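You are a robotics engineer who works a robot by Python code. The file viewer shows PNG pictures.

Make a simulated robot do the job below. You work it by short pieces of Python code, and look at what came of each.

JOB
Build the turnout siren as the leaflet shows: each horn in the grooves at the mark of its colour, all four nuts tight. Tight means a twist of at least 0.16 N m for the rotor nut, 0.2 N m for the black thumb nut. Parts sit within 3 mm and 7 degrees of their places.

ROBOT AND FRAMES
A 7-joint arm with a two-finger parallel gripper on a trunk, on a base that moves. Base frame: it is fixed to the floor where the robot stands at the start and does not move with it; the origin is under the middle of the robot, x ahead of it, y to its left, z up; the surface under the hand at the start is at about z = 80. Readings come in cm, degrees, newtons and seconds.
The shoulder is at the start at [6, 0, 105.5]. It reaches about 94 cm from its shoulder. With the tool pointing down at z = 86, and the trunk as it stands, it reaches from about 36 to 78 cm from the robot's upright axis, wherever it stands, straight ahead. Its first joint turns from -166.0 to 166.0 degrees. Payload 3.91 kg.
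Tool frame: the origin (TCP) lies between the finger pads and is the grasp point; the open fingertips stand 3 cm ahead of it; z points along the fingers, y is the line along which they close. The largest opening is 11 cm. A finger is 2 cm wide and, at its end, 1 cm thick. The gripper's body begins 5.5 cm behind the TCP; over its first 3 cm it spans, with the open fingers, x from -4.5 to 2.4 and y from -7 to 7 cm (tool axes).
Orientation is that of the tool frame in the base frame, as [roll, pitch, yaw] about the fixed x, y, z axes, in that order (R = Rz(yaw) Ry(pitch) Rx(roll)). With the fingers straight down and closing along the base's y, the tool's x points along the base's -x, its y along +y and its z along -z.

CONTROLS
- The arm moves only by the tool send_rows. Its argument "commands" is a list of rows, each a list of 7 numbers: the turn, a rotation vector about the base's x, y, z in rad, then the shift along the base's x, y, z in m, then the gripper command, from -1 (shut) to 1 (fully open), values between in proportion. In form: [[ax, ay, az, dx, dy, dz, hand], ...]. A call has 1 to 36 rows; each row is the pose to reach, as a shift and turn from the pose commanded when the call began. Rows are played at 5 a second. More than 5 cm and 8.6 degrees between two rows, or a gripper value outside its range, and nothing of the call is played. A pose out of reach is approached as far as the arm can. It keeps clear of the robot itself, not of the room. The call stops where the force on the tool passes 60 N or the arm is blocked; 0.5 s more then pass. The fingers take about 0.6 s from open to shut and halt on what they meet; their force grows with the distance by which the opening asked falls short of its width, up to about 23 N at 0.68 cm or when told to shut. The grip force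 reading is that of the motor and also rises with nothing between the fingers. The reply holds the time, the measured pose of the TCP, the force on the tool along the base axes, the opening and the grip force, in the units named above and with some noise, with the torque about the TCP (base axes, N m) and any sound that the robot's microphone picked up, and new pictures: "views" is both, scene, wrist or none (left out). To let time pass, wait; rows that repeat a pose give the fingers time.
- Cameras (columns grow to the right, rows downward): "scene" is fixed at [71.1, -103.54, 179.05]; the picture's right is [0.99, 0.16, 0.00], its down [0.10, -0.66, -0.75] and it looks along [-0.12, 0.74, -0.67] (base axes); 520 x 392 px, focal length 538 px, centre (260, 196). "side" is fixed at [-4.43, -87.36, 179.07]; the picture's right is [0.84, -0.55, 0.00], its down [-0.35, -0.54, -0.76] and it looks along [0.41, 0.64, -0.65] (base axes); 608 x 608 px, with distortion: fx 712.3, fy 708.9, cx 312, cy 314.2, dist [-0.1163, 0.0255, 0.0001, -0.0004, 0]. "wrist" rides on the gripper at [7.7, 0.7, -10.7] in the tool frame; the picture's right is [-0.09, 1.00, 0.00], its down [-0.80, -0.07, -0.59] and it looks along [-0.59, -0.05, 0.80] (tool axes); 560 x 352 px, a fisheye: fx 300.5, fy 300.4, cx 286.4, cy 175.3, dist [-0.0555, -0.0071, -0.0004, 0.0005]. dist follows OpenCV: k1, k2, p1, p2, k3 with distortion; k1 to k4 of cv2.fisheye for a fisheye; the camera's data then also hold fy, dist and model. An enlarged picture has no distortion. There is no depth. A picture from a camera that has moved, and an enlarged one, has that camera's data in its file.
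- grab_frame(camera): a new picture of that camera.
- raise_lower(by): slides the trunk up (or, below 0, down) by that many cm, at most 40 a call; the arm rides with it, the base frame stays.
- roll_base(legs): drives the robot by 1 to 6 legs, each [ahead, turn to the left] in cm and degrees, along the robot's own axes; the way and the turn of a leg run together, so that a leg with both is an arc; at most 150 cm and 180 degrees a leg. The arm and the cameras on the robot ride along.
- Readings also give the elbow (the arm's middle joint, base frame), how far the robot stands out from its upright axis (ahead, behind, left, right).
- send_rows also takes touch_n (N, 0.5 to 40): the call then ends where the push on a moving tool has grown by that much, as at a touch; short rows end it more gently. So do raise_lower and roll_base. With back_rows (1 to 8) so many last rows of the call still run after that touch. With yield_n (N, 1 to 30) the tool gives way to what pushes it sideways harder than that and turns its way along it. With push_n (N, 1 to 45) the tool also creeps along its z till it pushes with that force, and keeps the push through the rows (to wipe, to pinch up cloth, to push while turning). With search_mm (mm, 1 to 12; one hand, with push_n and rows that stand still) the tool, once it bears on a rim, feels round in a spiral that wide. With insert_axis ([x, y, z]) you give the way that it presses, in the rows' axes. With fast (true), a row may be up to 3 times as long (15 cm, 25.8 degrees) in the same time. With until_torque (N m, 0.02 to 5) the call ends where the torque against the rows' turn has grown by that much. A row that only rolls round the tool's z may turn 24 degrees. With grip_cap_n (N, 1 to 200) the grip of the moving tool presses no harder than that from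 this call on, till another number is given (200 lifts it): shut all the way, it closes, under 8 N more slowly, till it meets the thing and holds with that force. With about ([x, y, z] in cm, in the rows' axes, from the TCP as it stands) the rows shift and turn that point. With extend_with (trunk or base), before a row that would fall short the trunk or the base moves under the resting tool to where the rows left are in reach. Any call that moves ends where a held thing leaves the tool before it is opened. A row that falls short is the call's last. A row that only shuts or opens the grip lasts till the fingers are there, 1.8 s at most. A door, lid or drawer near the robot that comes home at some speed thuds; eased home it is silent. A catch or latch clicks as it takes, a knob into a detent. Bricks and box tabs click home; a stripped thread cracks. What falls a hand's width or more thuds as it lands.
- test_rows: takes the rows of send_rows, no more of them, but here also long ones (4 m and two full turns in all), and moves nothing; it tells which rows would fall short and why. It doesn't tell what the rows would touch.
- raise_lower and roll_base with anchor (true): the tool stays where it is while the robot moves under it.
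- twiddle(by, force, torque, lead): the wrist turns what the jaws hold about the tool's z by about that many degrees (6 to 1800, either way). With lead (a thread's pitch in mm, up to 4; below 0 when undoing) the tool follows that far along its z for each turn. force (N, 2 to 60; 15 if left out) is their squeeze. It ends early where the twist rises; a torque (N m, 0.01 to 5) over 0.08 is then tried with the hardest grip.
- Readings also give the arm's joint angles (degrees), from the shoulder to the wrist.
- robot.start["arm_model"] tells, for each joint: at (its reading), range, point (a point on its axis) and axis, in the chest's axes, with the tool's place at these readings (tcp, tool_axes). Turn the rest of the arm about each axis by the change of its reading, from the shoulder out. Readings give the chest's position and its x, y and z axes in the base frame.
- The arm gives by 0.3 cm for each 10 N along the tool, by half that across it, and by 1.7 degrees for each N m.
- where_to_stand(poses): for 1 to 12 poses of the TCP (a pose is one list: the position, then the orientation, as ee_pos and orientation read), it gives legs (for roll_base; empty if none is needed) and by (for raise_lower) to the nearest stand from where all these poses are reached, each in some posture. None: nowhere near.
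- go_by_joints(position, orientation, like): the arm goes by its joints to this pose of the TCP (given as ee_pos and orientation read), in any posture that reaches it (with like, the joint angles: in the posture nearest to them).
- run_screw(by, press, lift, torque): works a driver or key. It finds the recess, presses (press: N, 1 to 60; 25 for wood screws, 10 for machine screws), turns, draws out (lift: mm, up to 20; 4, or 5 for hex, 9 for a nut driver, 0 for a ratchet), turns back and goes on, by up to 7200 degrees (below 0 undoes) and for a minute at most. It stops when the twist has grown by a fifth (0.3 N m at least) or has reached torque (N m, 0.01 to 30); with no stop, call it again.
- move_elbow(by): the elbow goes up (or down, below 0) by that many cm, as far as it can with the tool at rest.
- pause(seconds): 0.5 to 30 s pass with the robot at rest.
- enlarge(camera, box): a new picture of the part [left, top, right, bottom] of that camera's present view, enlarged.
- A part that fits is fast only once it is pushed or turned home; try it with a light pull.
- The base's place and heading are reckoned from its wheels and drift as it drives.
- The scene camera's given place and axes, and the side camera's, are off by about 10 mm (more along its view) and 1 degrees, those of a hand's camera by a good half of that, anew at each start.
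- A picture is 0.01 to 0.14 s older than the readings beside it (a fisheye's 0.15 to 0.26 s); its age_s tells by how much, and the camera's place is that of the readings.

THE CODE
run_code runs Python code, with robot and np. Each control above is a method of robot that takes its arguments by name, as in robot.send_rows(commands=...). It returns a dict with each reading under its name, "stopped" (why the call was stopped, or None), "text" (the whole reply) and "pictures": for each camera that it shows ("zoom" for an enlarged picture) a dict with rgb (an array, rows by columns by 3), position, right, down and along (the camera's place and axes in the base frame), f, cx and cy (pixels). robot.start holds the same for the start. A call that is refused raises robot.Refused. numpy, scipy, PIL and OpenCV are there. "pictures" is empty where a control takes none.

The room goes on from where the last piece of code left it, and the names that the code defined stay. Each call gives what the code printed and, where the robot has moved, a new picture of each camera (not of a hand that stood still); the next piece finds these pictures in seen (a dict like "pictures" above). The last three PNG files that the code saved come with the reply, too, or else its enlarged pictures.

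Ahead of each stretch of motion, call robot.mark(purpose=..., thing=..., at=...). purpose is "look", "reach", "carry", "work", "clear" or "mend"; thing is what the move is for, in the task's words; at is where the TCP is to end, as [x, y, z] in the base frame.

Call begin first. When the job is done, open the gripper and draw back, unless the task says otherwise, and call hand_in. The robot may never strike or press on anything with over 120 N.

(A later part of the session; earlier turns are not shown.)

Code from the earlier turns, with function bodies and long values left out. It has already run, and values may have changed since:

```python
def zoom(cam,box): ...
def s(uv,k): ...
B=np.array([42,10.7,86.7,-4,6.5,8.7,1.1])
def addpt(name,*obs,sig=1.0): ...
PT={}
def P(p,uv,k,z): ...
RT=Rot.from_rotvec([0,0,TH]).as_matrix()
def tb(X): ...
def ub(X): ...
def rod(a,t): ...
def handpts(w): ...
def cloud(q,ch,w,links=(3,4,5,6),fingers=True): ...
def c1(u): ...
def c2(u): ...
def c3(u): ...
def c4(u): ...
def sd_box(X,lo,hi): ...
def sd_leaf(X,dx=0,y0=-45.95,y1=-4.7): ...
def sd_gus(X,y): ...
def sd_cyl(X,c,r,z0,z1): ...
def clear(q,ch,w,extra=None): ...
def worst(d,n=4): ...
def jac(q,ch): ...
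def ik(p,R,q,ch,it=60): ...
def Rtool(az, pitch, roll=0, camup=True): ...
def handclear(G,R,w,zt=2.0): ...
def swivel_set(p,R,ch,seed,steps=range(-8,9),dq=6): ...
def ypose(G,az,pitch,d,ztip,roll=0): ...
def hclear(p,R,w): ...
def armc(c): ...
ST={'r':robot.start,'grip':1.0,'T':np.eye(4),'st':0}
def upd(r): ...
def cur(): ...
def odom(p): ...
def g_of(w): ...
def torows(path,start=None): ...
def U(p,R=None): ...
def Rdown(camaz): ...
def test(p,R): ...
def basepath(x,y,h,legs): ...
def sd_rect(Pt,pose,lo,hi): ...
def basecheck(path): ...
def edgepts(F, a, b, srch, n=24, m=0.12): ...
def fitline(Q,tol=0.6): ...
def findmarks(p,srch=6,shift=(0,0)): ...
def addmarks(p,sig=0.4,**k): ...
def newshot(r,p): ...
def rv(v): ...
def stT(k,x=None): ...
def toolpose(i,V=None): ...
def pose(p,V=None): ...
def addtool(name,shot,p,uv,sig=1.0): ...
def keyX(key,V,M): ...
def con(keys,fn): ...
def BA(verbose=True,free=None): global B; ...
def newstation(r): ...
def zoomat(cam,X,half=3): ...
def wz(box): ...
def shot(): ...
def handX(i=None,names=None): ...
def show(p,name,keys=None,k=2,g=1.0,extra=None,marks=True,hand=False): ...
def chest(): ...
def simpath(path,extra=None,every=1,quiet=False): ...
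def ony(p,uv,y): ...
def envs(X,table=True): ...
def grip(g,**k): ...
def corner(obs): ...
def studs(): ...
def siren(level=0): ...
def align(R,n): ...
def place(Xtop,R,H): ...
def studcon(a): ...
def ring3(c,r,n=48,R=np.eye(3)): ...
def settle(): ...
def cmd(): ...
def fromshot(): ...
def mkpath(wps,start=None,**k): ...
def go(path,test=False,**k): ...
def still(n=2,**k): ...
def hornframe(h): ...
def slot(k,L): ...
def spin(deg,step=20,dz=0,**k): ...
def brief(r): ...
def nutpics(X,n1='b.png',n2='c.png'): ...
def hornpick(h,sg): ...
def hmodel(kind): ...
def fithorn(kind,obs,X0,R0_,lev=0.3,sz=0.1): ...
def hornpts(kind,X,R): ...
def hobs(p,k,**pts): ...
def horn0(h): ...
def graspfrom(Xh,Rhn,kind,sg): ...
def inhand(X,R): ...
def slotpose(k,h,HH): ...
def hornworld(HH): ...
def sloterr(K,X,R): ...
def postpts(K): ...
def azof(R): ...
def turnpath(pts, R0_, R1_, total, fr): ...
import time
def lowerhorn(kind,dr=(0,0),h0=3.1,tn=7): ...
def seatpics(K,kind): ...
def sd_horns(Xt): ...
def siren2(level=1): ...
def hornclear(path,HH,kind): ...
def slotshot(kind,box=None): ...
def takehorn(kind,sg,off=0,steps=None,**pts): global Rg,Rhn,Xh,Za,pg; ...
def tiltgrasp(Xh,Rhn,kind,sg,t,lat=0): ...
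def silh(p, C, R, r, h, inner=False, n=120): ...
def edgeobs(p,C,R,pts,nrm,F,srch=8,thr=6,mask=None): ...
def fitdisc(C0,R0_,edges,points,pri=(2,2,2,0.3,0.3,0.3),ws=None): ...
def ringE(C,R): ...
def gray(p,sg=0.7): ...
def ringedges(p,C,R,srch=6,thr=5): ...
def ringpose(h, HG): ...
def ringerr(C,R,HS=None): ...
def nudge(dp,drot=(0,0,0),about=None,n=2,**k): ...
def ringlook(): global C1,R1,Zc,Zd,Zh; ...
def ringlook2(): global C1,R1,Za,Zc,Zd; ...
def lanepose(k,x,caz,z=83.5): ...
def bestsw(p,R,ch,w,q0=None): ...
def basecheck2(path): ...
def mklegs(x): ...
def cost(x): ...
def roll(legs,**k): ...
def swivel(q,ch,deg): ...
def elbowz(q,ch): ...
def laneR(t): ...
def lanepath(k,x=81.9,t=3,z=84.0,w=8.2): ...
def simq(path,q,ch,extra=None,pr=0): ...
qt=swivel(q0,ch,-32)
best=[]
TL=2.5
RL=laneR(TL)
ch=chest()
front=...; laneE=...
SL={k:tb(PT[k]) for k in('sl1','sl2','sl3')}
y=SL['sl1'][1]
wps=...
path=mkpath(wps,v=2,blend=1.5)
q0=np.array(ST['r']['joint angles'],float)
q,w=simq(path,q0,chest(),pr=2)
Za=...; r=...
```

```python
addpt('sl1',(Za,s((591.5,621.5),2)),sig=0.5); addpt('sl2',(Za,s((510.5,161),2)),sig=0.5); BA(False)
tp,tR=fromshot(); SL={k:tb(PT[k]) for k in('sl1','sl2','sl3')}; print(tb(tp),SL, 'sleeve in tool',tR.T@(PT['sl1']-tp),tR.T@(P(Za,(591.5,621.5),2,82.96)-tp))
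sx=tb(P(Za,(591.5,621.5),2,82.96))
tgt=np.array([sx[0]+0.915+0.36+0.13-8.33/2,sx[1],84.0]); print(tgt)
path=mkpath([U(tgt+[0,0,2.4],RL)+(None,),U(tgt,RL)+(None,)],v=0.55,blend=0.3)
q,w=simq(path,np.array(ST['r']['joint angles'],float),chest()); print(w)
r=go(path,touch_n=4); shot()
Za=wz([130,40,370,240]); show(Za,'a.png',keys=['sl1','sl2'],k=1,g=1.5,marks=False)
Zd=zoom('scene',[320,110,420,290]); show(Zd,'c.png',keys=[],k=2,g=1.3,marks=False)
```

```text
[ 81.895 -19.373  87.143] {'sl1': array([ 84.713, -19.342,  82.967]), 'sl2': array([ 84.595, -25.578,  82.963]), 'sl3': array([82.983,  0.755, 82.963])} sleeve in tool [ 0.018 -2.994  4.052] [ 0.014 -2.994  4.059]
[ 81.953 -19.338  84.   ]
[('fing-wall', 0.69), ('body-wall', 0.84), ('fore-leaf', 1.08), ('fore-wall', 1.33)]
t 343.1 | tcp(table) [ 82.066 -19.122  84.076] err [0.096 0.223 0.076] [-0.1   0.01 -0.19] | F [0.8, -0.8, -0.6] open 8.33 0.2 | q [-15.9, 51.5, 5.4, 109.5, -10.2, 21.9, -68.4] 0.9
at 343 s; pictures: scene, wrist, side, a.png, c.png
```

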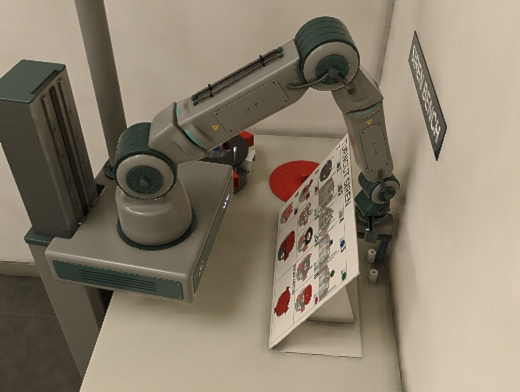

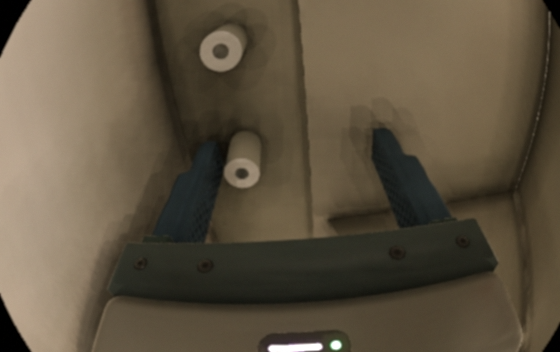

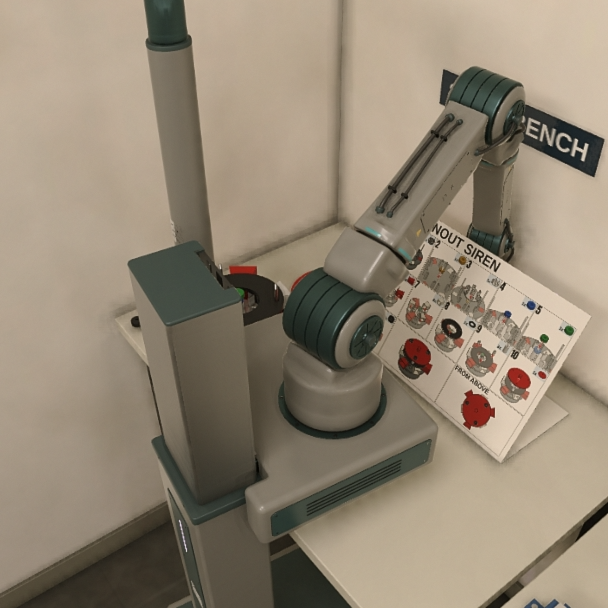

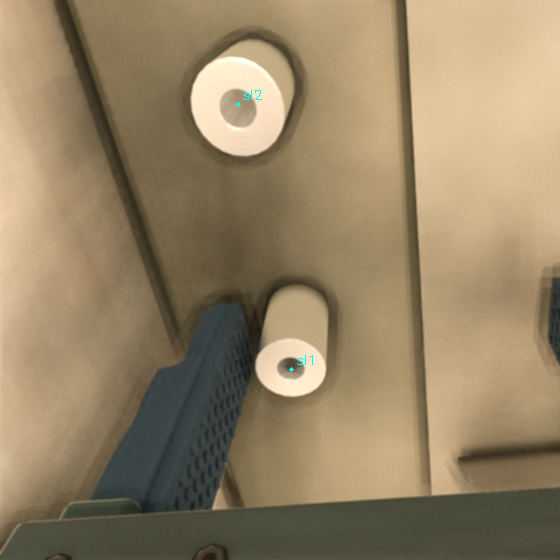

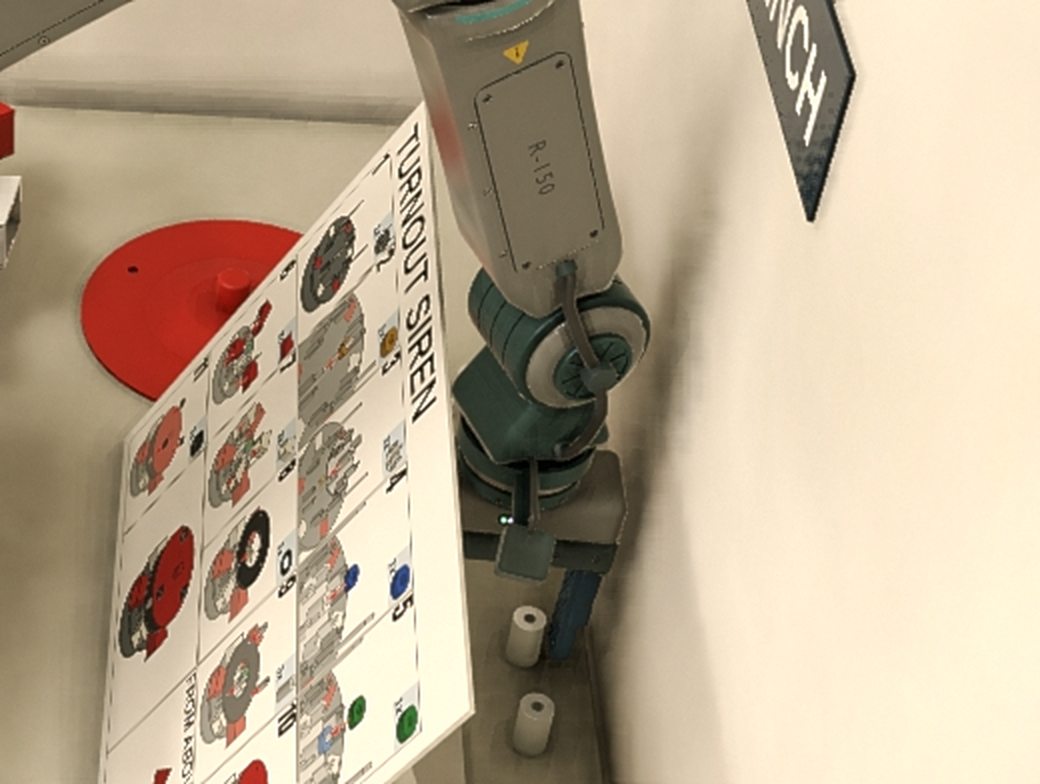

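```python
def dragclose(dy=0):
    p,R=cmd(); c_=p+[0,0,9]; path=[]; ws=[7.7,7.0,6.2,5.4,4.6,3.8,3.0,2.3,0,0]
    for i,w in enumerate(ws):
        f=np.clip((i-1)/5,0,1); Q=rod(ub([0,1,0]),np.radians(-1.0*f)); path.append((c_+Q@(p-c_)+ub([0,dy*min(1,i+1),0]),Q@R,g_of(w)))
    r=go(path); shot(); return r
r=dragclose(-0.1)
Za=wz([235,105,365,220]); show(Za,'a.png',keys=[],k=2,g=1.5,marks=False,hand=True)
```

```text
t 345.6 | tcp(table) [ 82.178 -19.259  84.046] err [0.054 0.183 0.044] [-0.51  0.08 -0.29] | F [0.7, 0.4, 0.0] open 1.59 22.8 | q [-16.6, 51.3, 4.6, 109.7, -10.5, 21.1, -67.8] 0.9
   ['mean force: [0.02, 0.3, 0.13]']
at 346 s; pictures: scene, wrist, side, a.png
```

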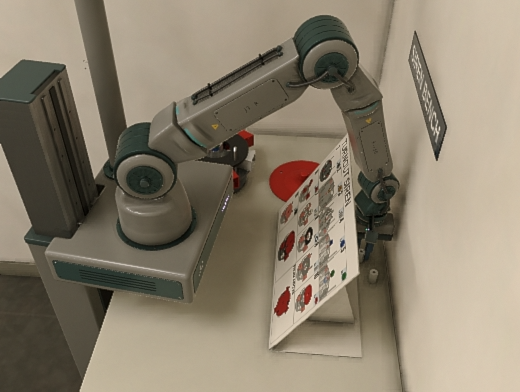

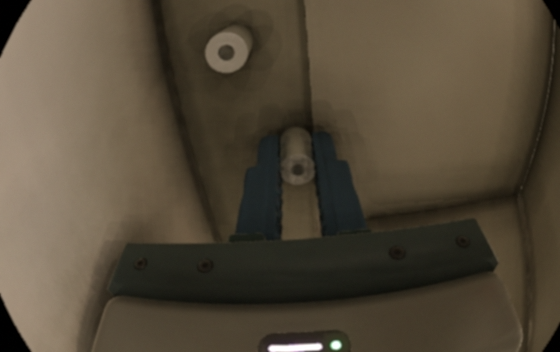

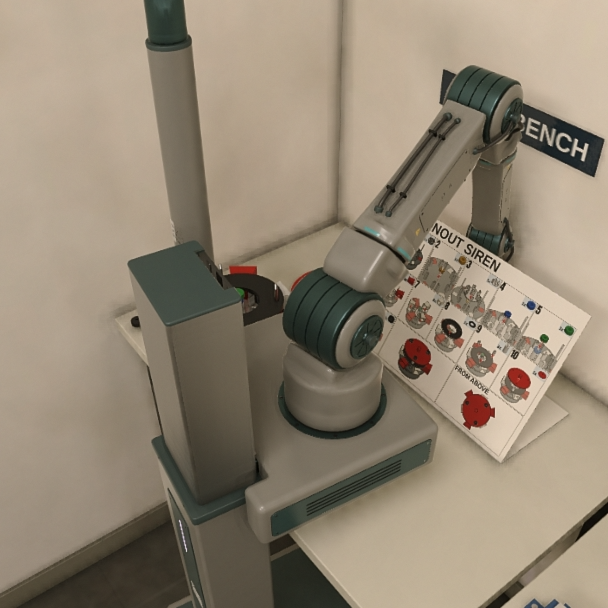

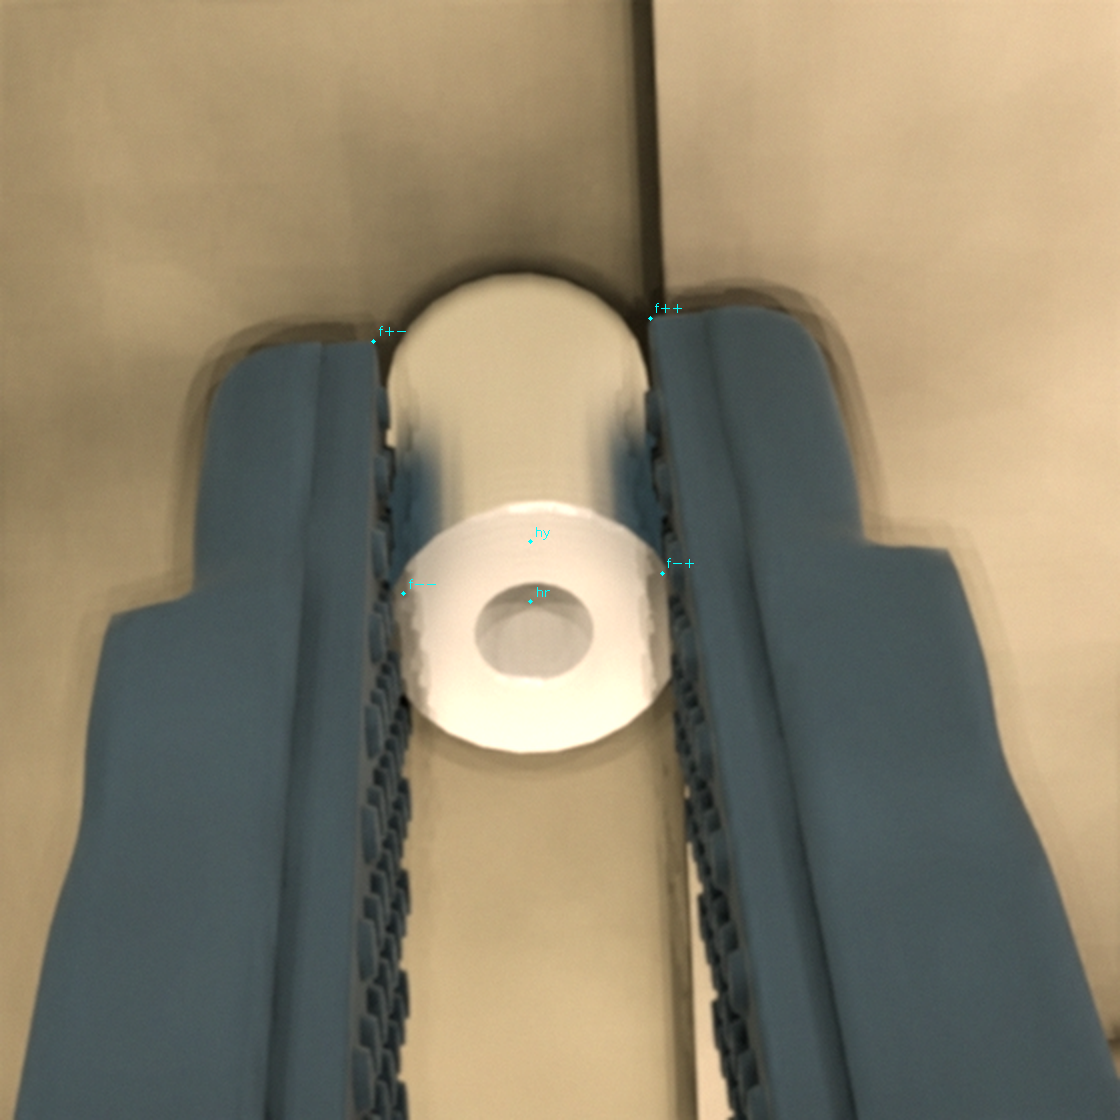

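```python
def sleevefit(Z,top,front_,ztop=82.97):
    tp,tR=toolpose(ST['shot']); Ct=P(Z,top,2,ztop); xh=tR[:,0]*[1,1,0]; xh/=np.linalg.norm(xh)
    Cb=P(Z,front_,2,ztop-2.97)-xh*0.915; a,b=tR.T@(Ct-tp),tR.T@(Cb-tp); print('top',a,'bottom',b,'lean',np.degrees((b-a)[:2]/(b-a)[2])); return a,b
a_,b_=sleevefit(Za,(534,630.5),(520,273))
tp,tR=toolpose(ST['shot'])
show(Za,'a.png',keys=[],k=2,g=1.5,marks=False,extra=np.vstack([ring3(tp+tR@a_,0.915,R=tR),ring3(tp+tR@a_,0.35,24,R=tR),ring3(tp+tR@[b_[0],0,b_[2]],0.915,R=tR)]))
def laneout(y0,g=None):
    return [U([81.85,y0,88],laneR(2.0))+(g,),U([81.65,y0+1.0,91.9],RL)+(g,),U([81.6,-3,91.9],RL)+(g,),U([81.2,3,92],RL)+(g,),U([80.3,7,93.5],RL)+(g,),U([76.5,8.6,96.8],laneR(1))+(g,)]
Rp=RT@Rdown(-60); HS=np.array([b_[0],0,b_[2]])
ph=PT['stC']+[0,0,0.7]-Rp@HS
wps=laneout(-19.3)+[(ph+ub([4,1,1.8]),Rp,None),(ph,Rp,None)]
path=mkpath(wps,v=2.6,blend=2.0); print(len(path))
q,w=simq(path,np.array(ST['r']['joint angles'],float),chest(),siren2(2),pr=2); print(w)
back=[(p,R,g_of(3.2)) for p,R,g in path[::-1]]; print(simq(back,q,chest()))
```

```text
top [-0.046  0.009  1.078] bottom [-0.094  0.081  4.051] lean [-0.935  1.375]
29
0 [ 82.1 -19.4  84.5] [-16.  51.   5. 110. -10.  21. -69.] [('body-wall', 0.85), ('fore-leaf', 1.38), ('fore-wall', 1.52)]
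2 [ 81.8 -19.2  88.5] [-15.  45.   7. 112. -10.  26. -69.] [('body-wall', 1.04), ('fore-wall', 1.61), ('j7-leaf', 1.69)]
4 [ 81.6 -16.8  91.9] [-17.  41.   8. 111.  -9.  30. -67.] [('body-wall', 1.14), ('j7-leaf', 1.42), ('fore-wall', 1.56)]
6 [ 81.6 -11.7  91.9] [-23.  43.   7. 108.  -8.  32. -62.] [('body-wall', 1.16), ('j7-leaf', 1.28), ('fore-wall', 1.36)]
8 [81.6 -6.7 91.9] [-29.  45.   7. 103.  -7.  35. -58.] [('body-wall', 1.18), ('j7-leaf', 1.18), ('fore-wall', 1.19)]
10 [81.5 -1.6 91.9] [-34.  47.   7.  98.  -7.  37. -53.] [('fore-wall', 1.16), ('body-wall', 1.28), ('body-leaf', 1.8)]
12 [81.1  3.3 92.2] [-39.  49.   7.  92.  -6.  41. -49.] [('fore-wall', 1.47), ('body-wall', 1.69), ('j7-wall', 2.54)]
14 [79.5  7.3 94.2] [-43.  48.   7.  90.  -6.  44. -45.] [('body-leaf', 1.83), ('fore-wall', 3.1), ('body-wall', 3.33)]
16 [75.7  8.4 96.9] [-46.  43.   7.  96.  -6.  43. -42.] [('body-leaf', 3.65), ('body-wall', 7.28), ('fore-wall', 7.32)]
18 [70.8  7.6 97.9] [-48.  37.   9. 105.  -8.  39. -44.] [('body-leaf', 5.45), ('j7-leaf', 10.46), ('fing-leaf', 10.86)]
20 [65.9  6.7 98.9] [-50.  32.  11. 113.  -9.  36. -45.] [('body-leaf', 8.73), ('fing-leaf', 10.76), ('fing-horn0', 12.12)]
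22 [61.   5.8 99.9] [-52.  28.  13. 120. -10.  34. -46.] [('fing-horn0', 9.11), ('fing-studC', 10.43), ('body-studC', 12.07)]
24 [ 56.2   5.  100.8] [-55.  23.  15. 126. -11.  32. -46.] [('fing-studC', 6.04), ('fing-horn0', 8.16), ('fing-horn5', 10.92)]
26 [ 51.5   4.  100.3] [-60.  21.  16. 131. -12.  29. -42.] [('fing-studC', 2.61), ('fing-horn0', 7.6), ('fing-horn5', 8.12)]
28 [49.7  3.5 99.5] [-62.  21.  16. 134. -13.  27. -39.] [('fing-studC', 1.74), ('fing-horn5', 6.81), ('fing-horn0', 6.84)]
[('body-wall', 0.85), ('fore-wall', 1.13), ('j7-leaf', 1.18), ('fore-leaf', 1.26)]
(array([-15.867,  50.674,   5.199, 110.031, -10.28 ,  21.253, -68.7  ]), [('body-wall', 0.85), ('fore-wall', 1.13), ('j7-leaf', 1.19), ('fore-leaf', 1.27)])
at 346 s; pictures: a.png
```

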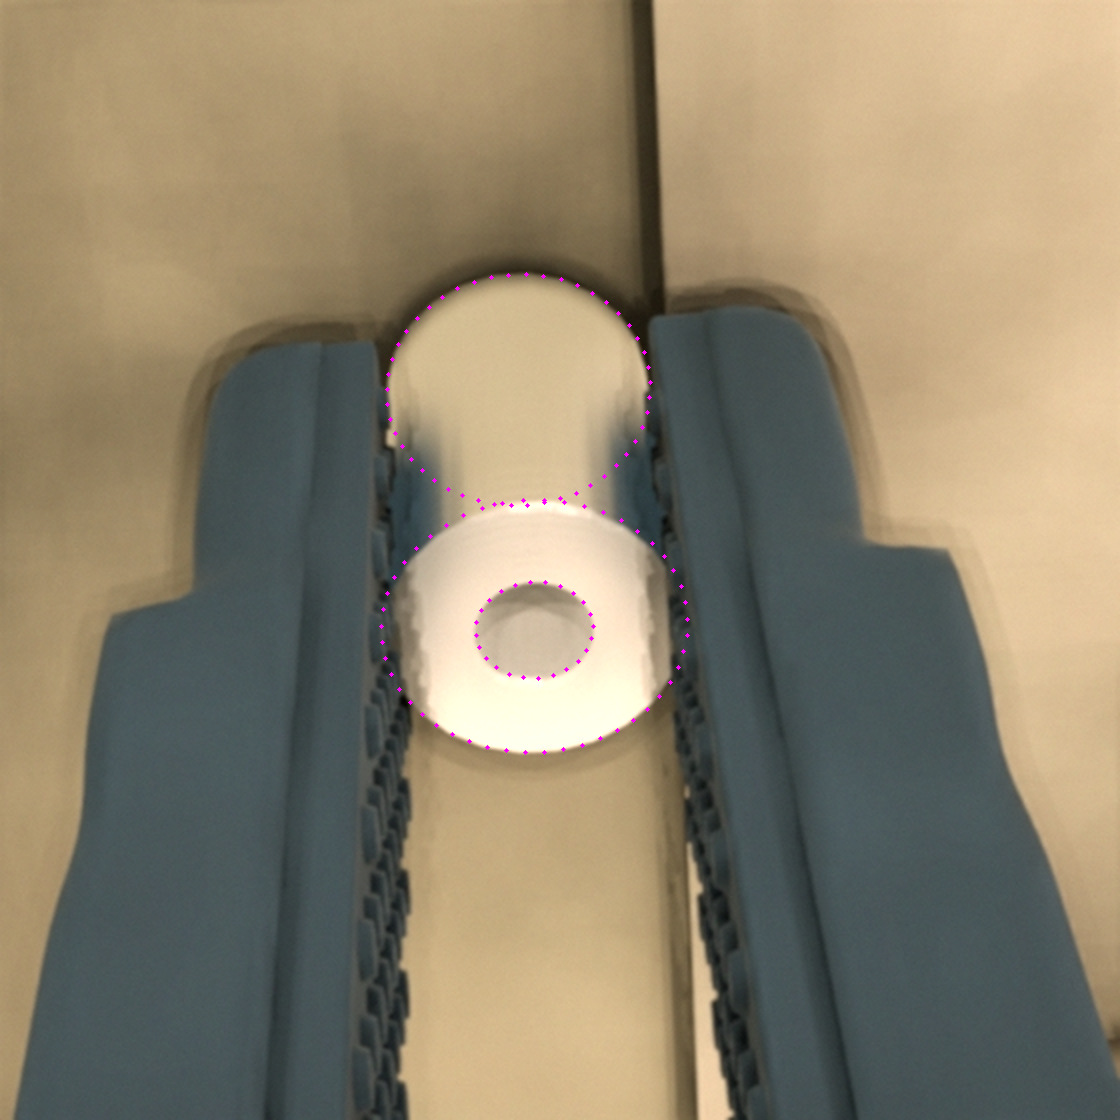

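```python
HS=np.array([-0.07,0.0,4.05]); ph=PT['stC']+[0,0,0.7]-Rp@HS
wps=laneout(-19.3)+[(ph+ub([4,1,1.8]),Rp,None),(ph,Rp,None)]
path=mkpath(wps,v=2.5,blend=2.0)
robot.mark(purpose='carry',thing='grey sleeve',at=[float(v) for v in ph-[0,0,4.9]])
r=go(path); settle()
def studE(st):
    X=PT[st]; return np.vstack([ring3(X-[0,0,z],0.29,12) for z in(1.19,4.22)])
def sleeveE():
    tp,tR=toolpose(ST['shot']); return np.vstack([ring3(tp+tR@HS,0.915,24,R=tR),ring3(tp+tR@(HS-[0,0,2.97]),0.915,24,R=tR)])
PT_g=B[:3]+[0,0,6.42]
def sleevelook(st,box=[170,20,430,240]):
    global Za,Zd
    tp,tR=toolpose(ST['shot']); print('foot - stud tip',(tp+tR@HS-PT[st]).round(3),'tool',(tR.T@(tp+tR@HS-PT[st])).round(3),'lean',np.degrees(tR[:2,2]).round(2))
    E=np.vstack([studE(n) for n in('stA','stB','stC')]+[sleeveE(),[PT_g]])
    Za=wz(box); show(Za,'a.png',keys=['stA','stB','stC'],k=2,g=1.6,marks=False,extra=E)
    Zd=zoomat('scene',np.array([PT[st]+[0,0,4],PT[st]-[0,0,4]]),6); show(Zd,'c.png',keys=[st],k=2,g=1.4,marks=False,extra=E)
sleevelook('stC')
```

```text
t 352.1 | tcp(table) [49.707  3.573 99.785] err [0.032 0.028 0.249] [-0.31 -0.07 -0.59] | F [0.0, 0.3, 0.9] open 1.59 22.6 | q [-62.4, 21.0, 15.9, 133.3, -12.7, 27.3, -38.4] 0.9
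foot - stud tip [-0.016 -0.125  0.882] tool [ 0.099  0.084 -0.881] lean [ 0.11 -0.3 ]
at 353 s; pictures: scene, wrist, side, a.png, c.png
```

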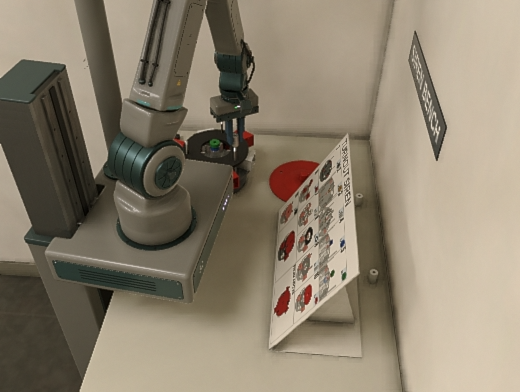

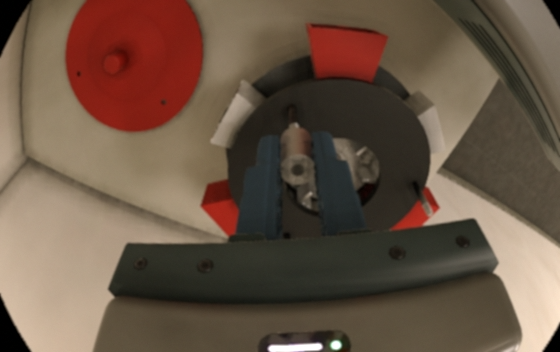

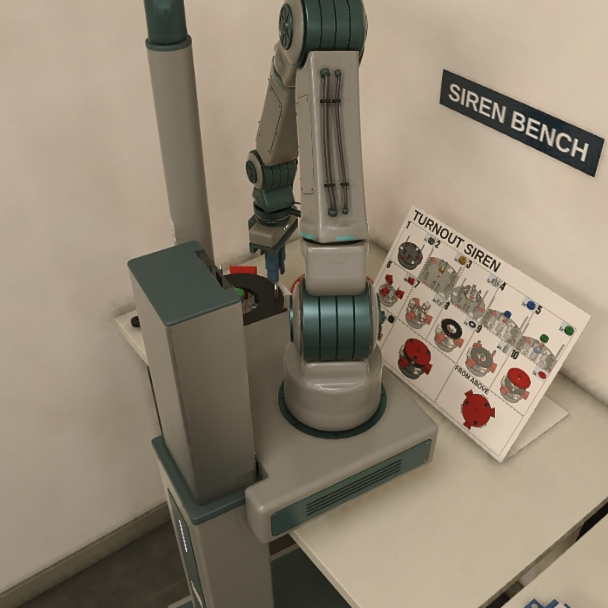

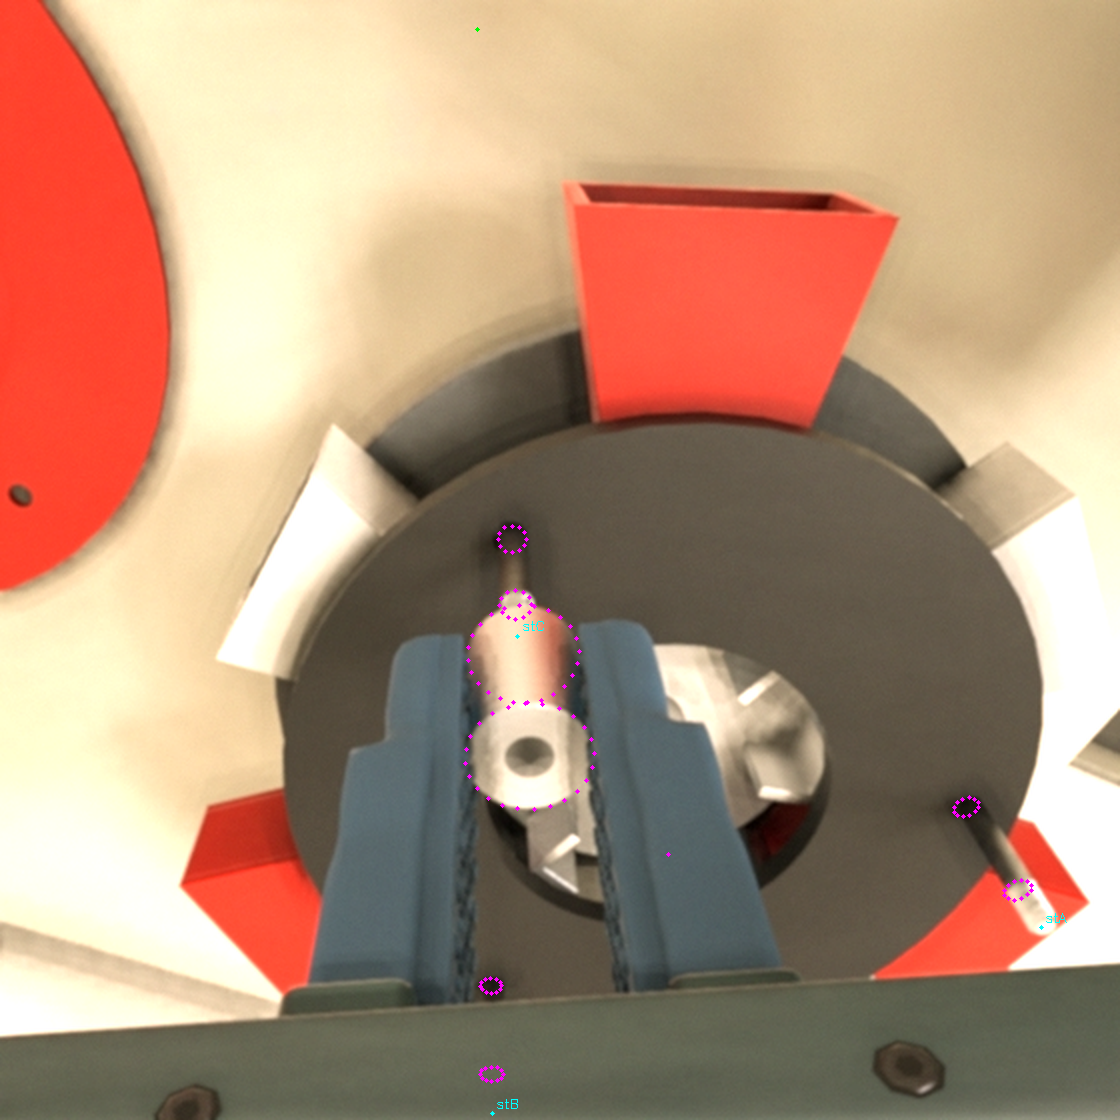

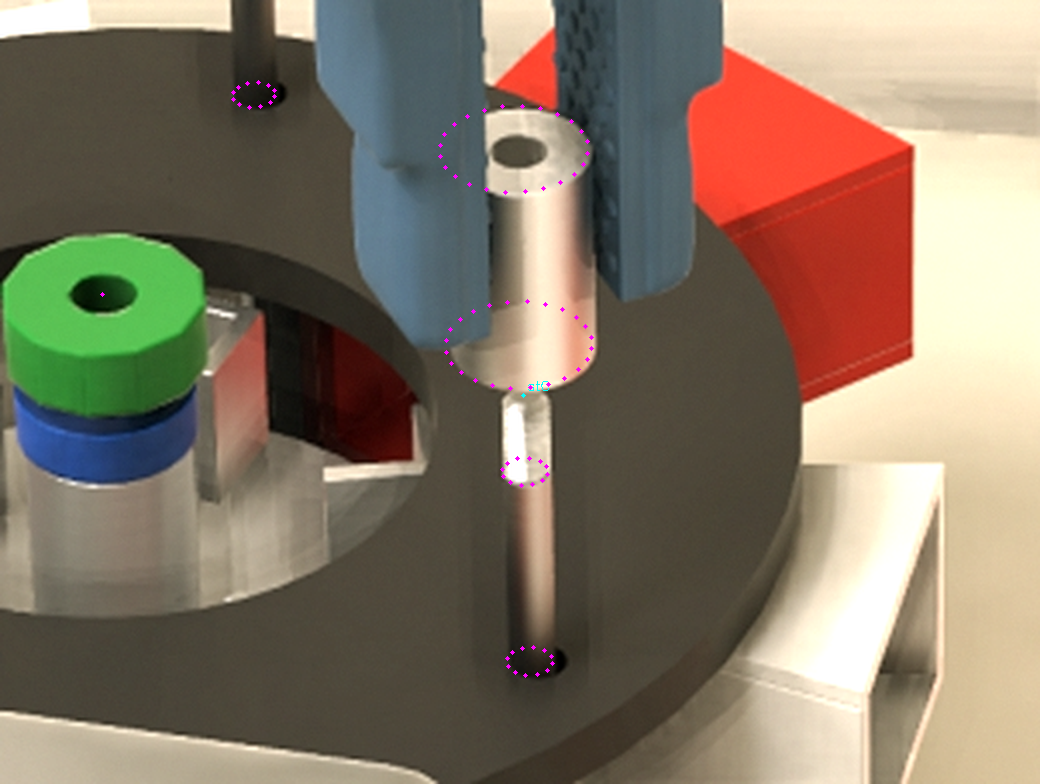

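```python
def sleevedown(st,d=(0,0,0),tn=4,Rt=None,zs=None):
    p,R=fromshot(); Rt=align(R,np.array([0,0,-1.])) if Rt is None else Rt; h0=(p+R@HS-PT[st])[2]; zend=B[2]+4.35-PT[st][2]
    zs=[z for z in (zs or (0.45,0.2,0,-0.25,-0.6,-1.0,-1.45,-1.95,-2.45,-2.95,-3.45,-3.9)) if z<h0-0.03]+[zend,zend-0.2]
    path=[(PT[st]+np.array(d)+[0,0,z]-Rt@HS,Rt,-1) for z in zs]
    r=go(path,touch_n=tn); time.sleep(0.3); shot(); tp,tR=toolpose(ST['shot']); print('foot over ring',(tp+tR@HS)[2]-B[2]-4.35); sleevelook(st); return r
r=sleevedown('stC',d=(-0.02,0,0))
```

```text
t 354.7 | tcp(table) [49.612  3.669 97.755] err [-0.05   0.116  3.363] [0.08 0.07 0.32] | F [-0.3, -0.2, 1.5] open 1.59 23.1 | q [-63.5, 24.0, 14.7, 133.7, -14.6, 23.6, -37.1] 0.9
   ["stopped in row 8: the force on the tool changed by as much as was asked; the commanded pose now lies on the row's line, as far along as the tool got"]
foot over ring 3.1710904292073483
foot - stud tip [-0.047  0.123 -1.073] tool [-0.125 -0.03   1.074] lean [-0.03  0.18]
at 355 s; pictures: scene, wrist, side, a.png, c.png
```

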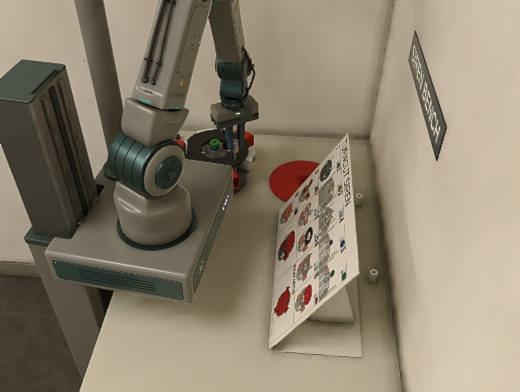

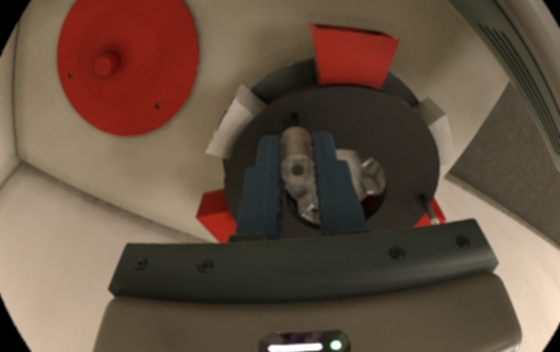

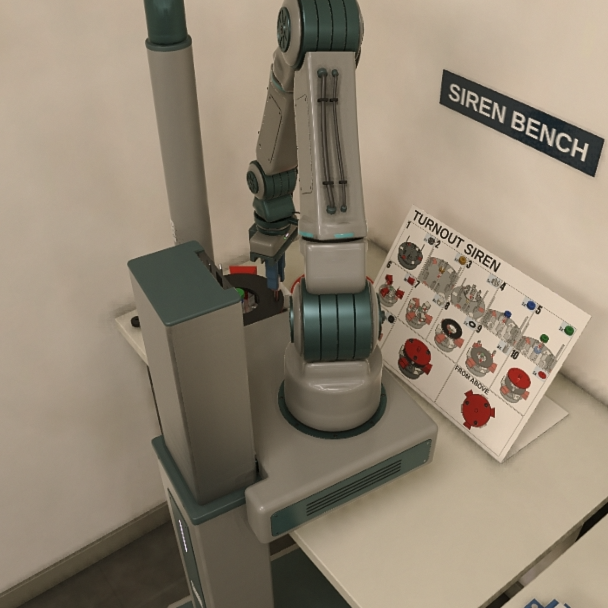

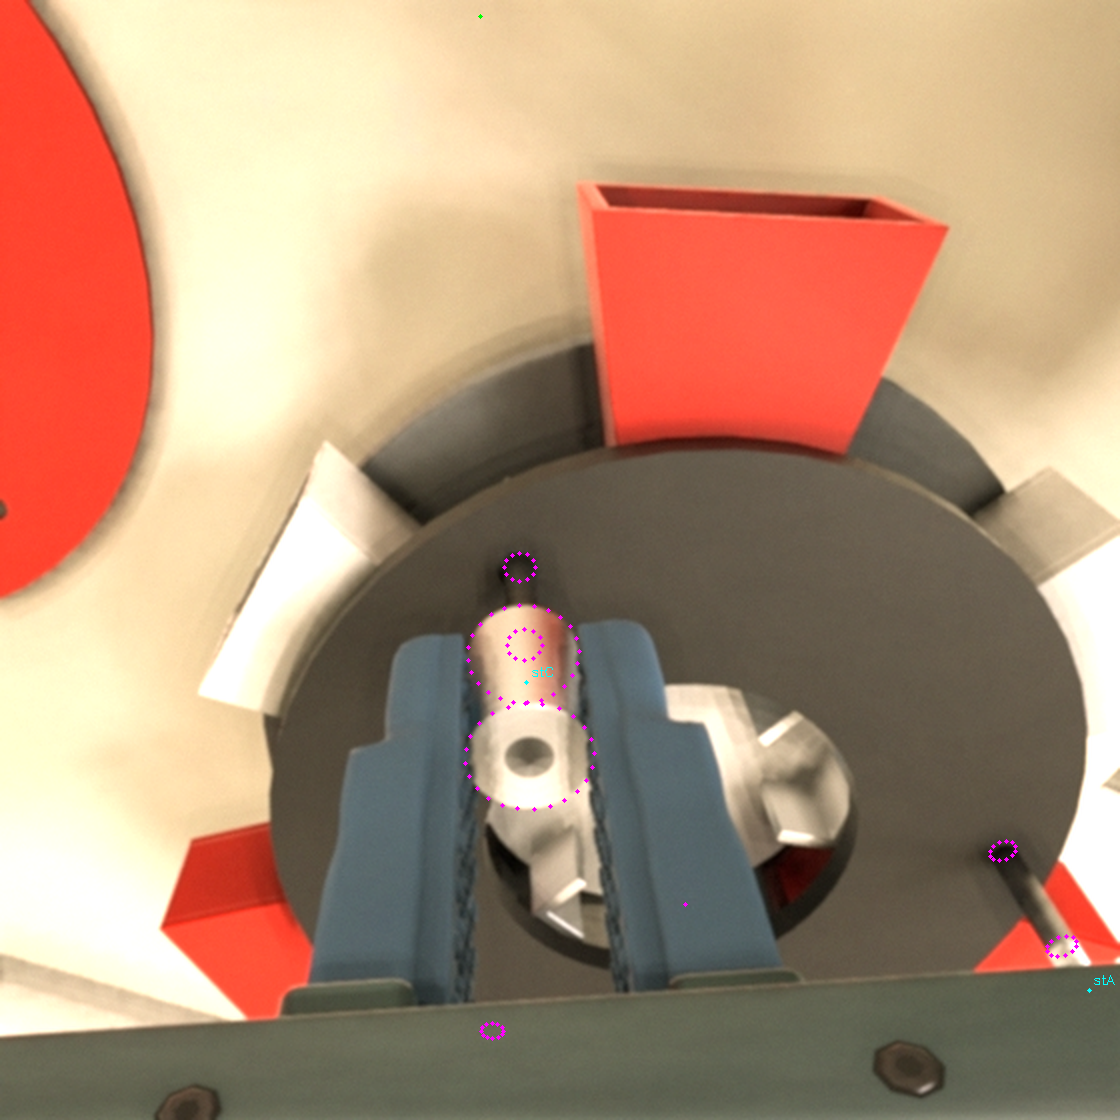

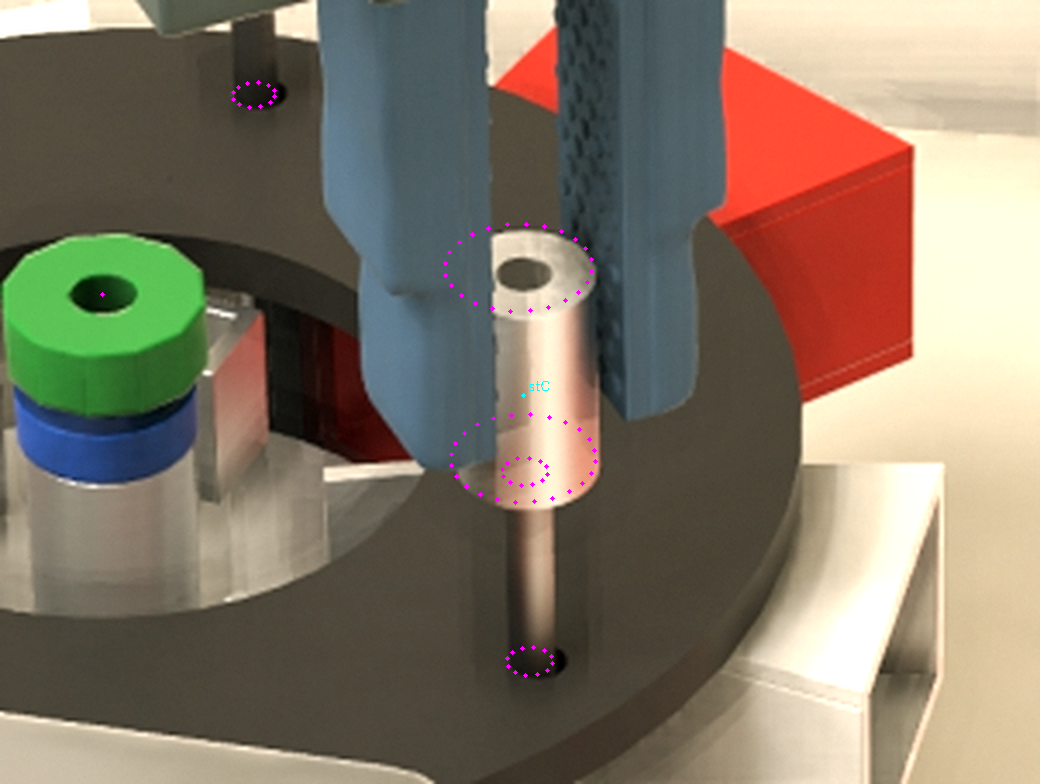

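```python
r=sleevedown('stC',d=(0,-0.02,0),tn=7,zs=(-1.11,-1.3,-1.6,-2.0,-2.5,-3.0,-3.5,-3.9))
```

```text
t 355.9 | tcp(table) [49.728  3.602 97.655] err [0.051 0.078 3.263] [0.08 0.07 0.01] | F [0.1, -0.6, -0.2] open 1.59 22.6 | q [-63.3, 24.0, 14.7, 133.8, -14.7, 23.6, -37.1] 0.9
   ["stopped in row 4: the force on the tool changed by as much as was asked; the commanded pose now lies on the row's line, as far along as the tool got"]
foot over ring 3.104006817476213
foot - stud tip [ 0.154  0.042 -1.14 ] tool [ 0.054 -0.15   1.14 ] lean [-0.03  0.1 ]
at 356 s; pictures: scene, wrist, side, a.png, c.png
```

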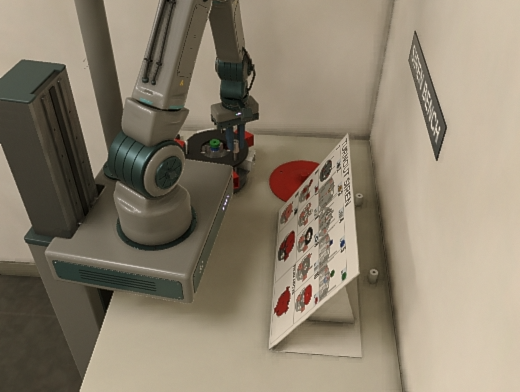

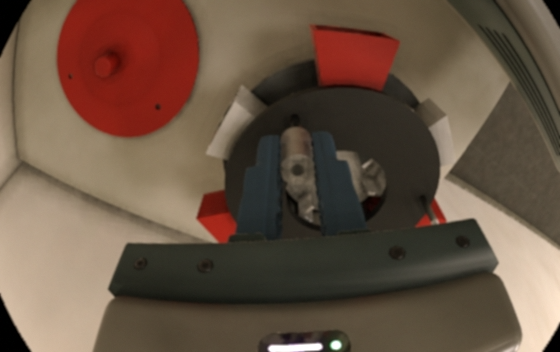

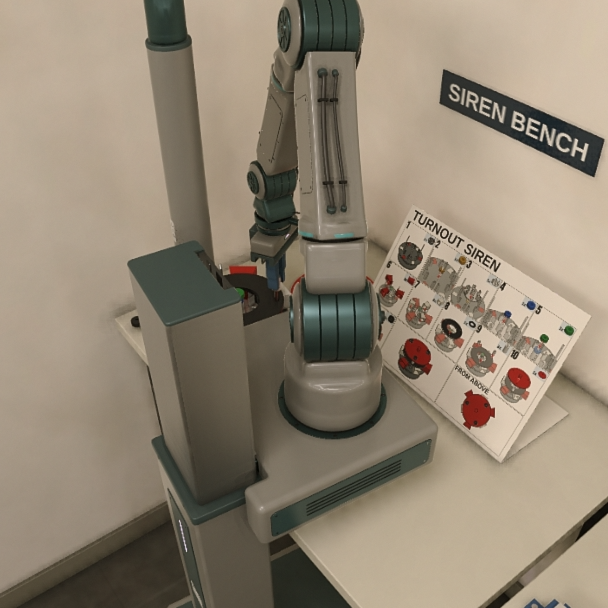

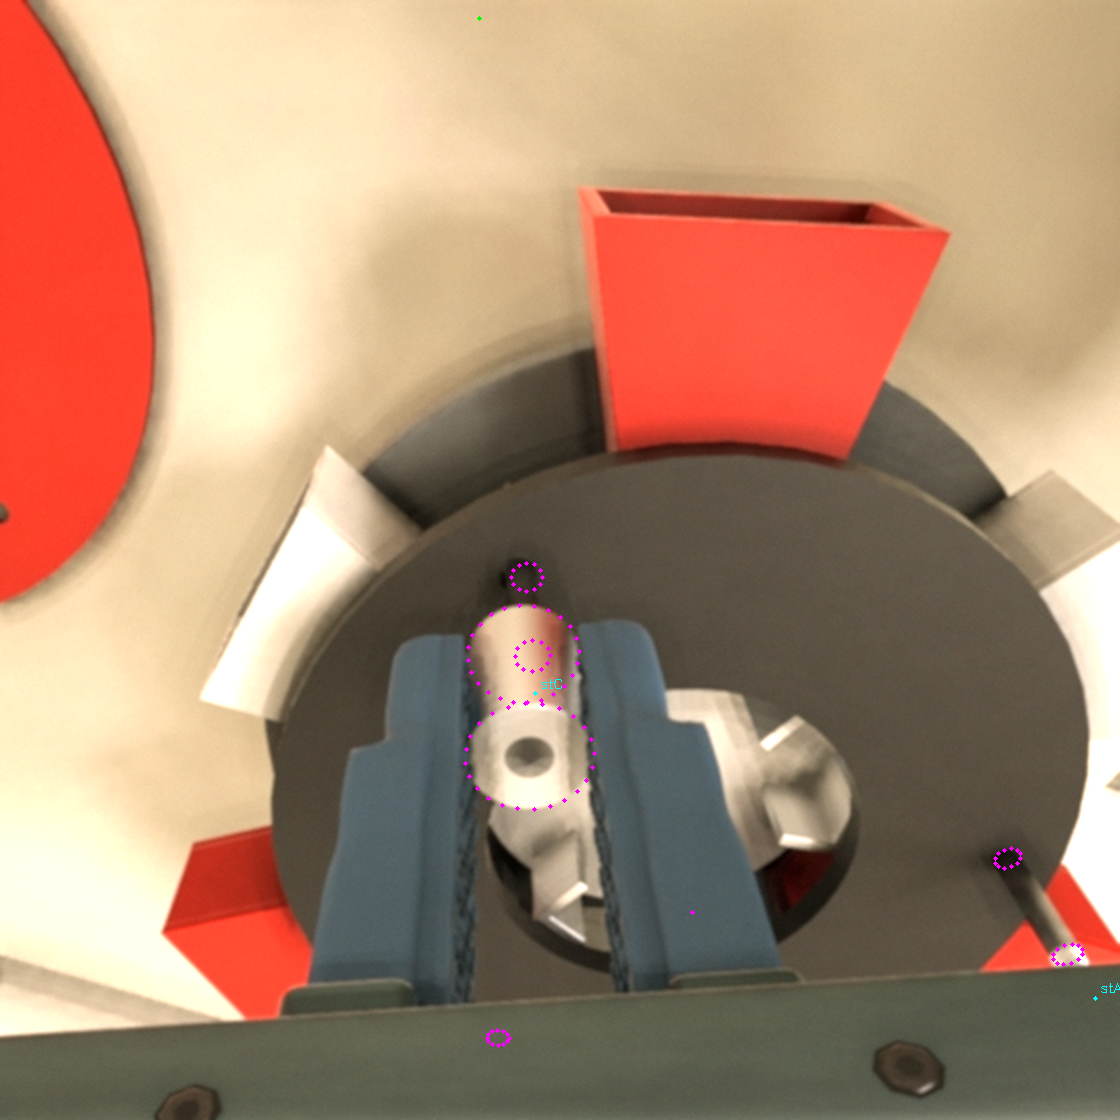

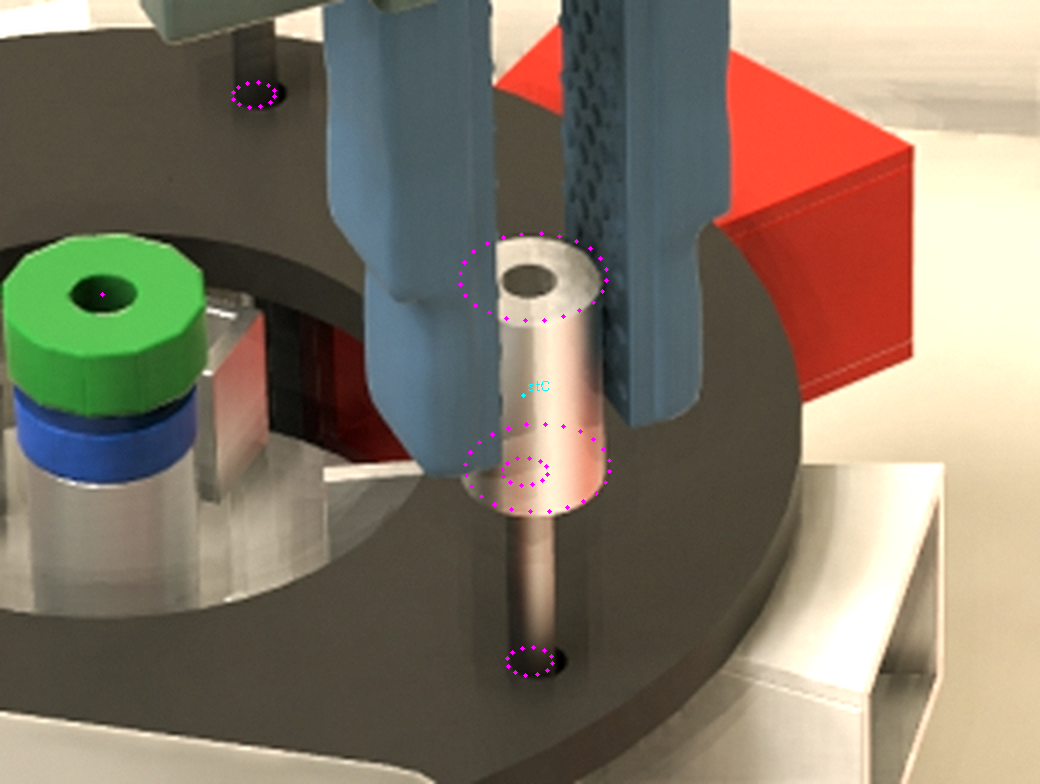

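```python
A_=ST['T'][:3,:3].T
rows=[list(map(float,np.r_[0,0,0,A_@np.array([-0.13*f,-0.03*f,0])/100,-1])) for f in(0.3,0.6,0.85,1,1,1,1,1,1,1,1,1)]
r=upd(robot.send_rows(commands=rows,push_n=4)); ST['cmd']=None; brief(r)
time.sleep(0.3); shot(); tp,tR=toolpose(ST['shot']); print('foot over ring',(tp+tR@HS)[2]-B[2]-4.35); sleevelook('stC')
```

```text
['time: 358.8', 'orientation: [179.9, -0.4, -56.8]', 'wrist_force: [0.6, 1.3, -1.3]', 'mean force: [1.67, 1.3, 0.45]', 'wrist_torque: [0.02, -0.01, 0.02]', 'opening: 1.59', 'finger_force: 23.1', 'joint angles: [-64.9, 25.8, 13.2, 134.0, -16.1, 21.8, -35.5]', "joints allow a turn about the tool's z of: [230.0, -180.0]"]
foot over ring 1.9223540135080501
foot - stud tip [-0.03  -0.021 -2.322] tool [-0.011  0.039  2.322] lean [ 0.2  -0.21]
at 359 s; pictures: scene, wrist, side, a.png, c.png
```

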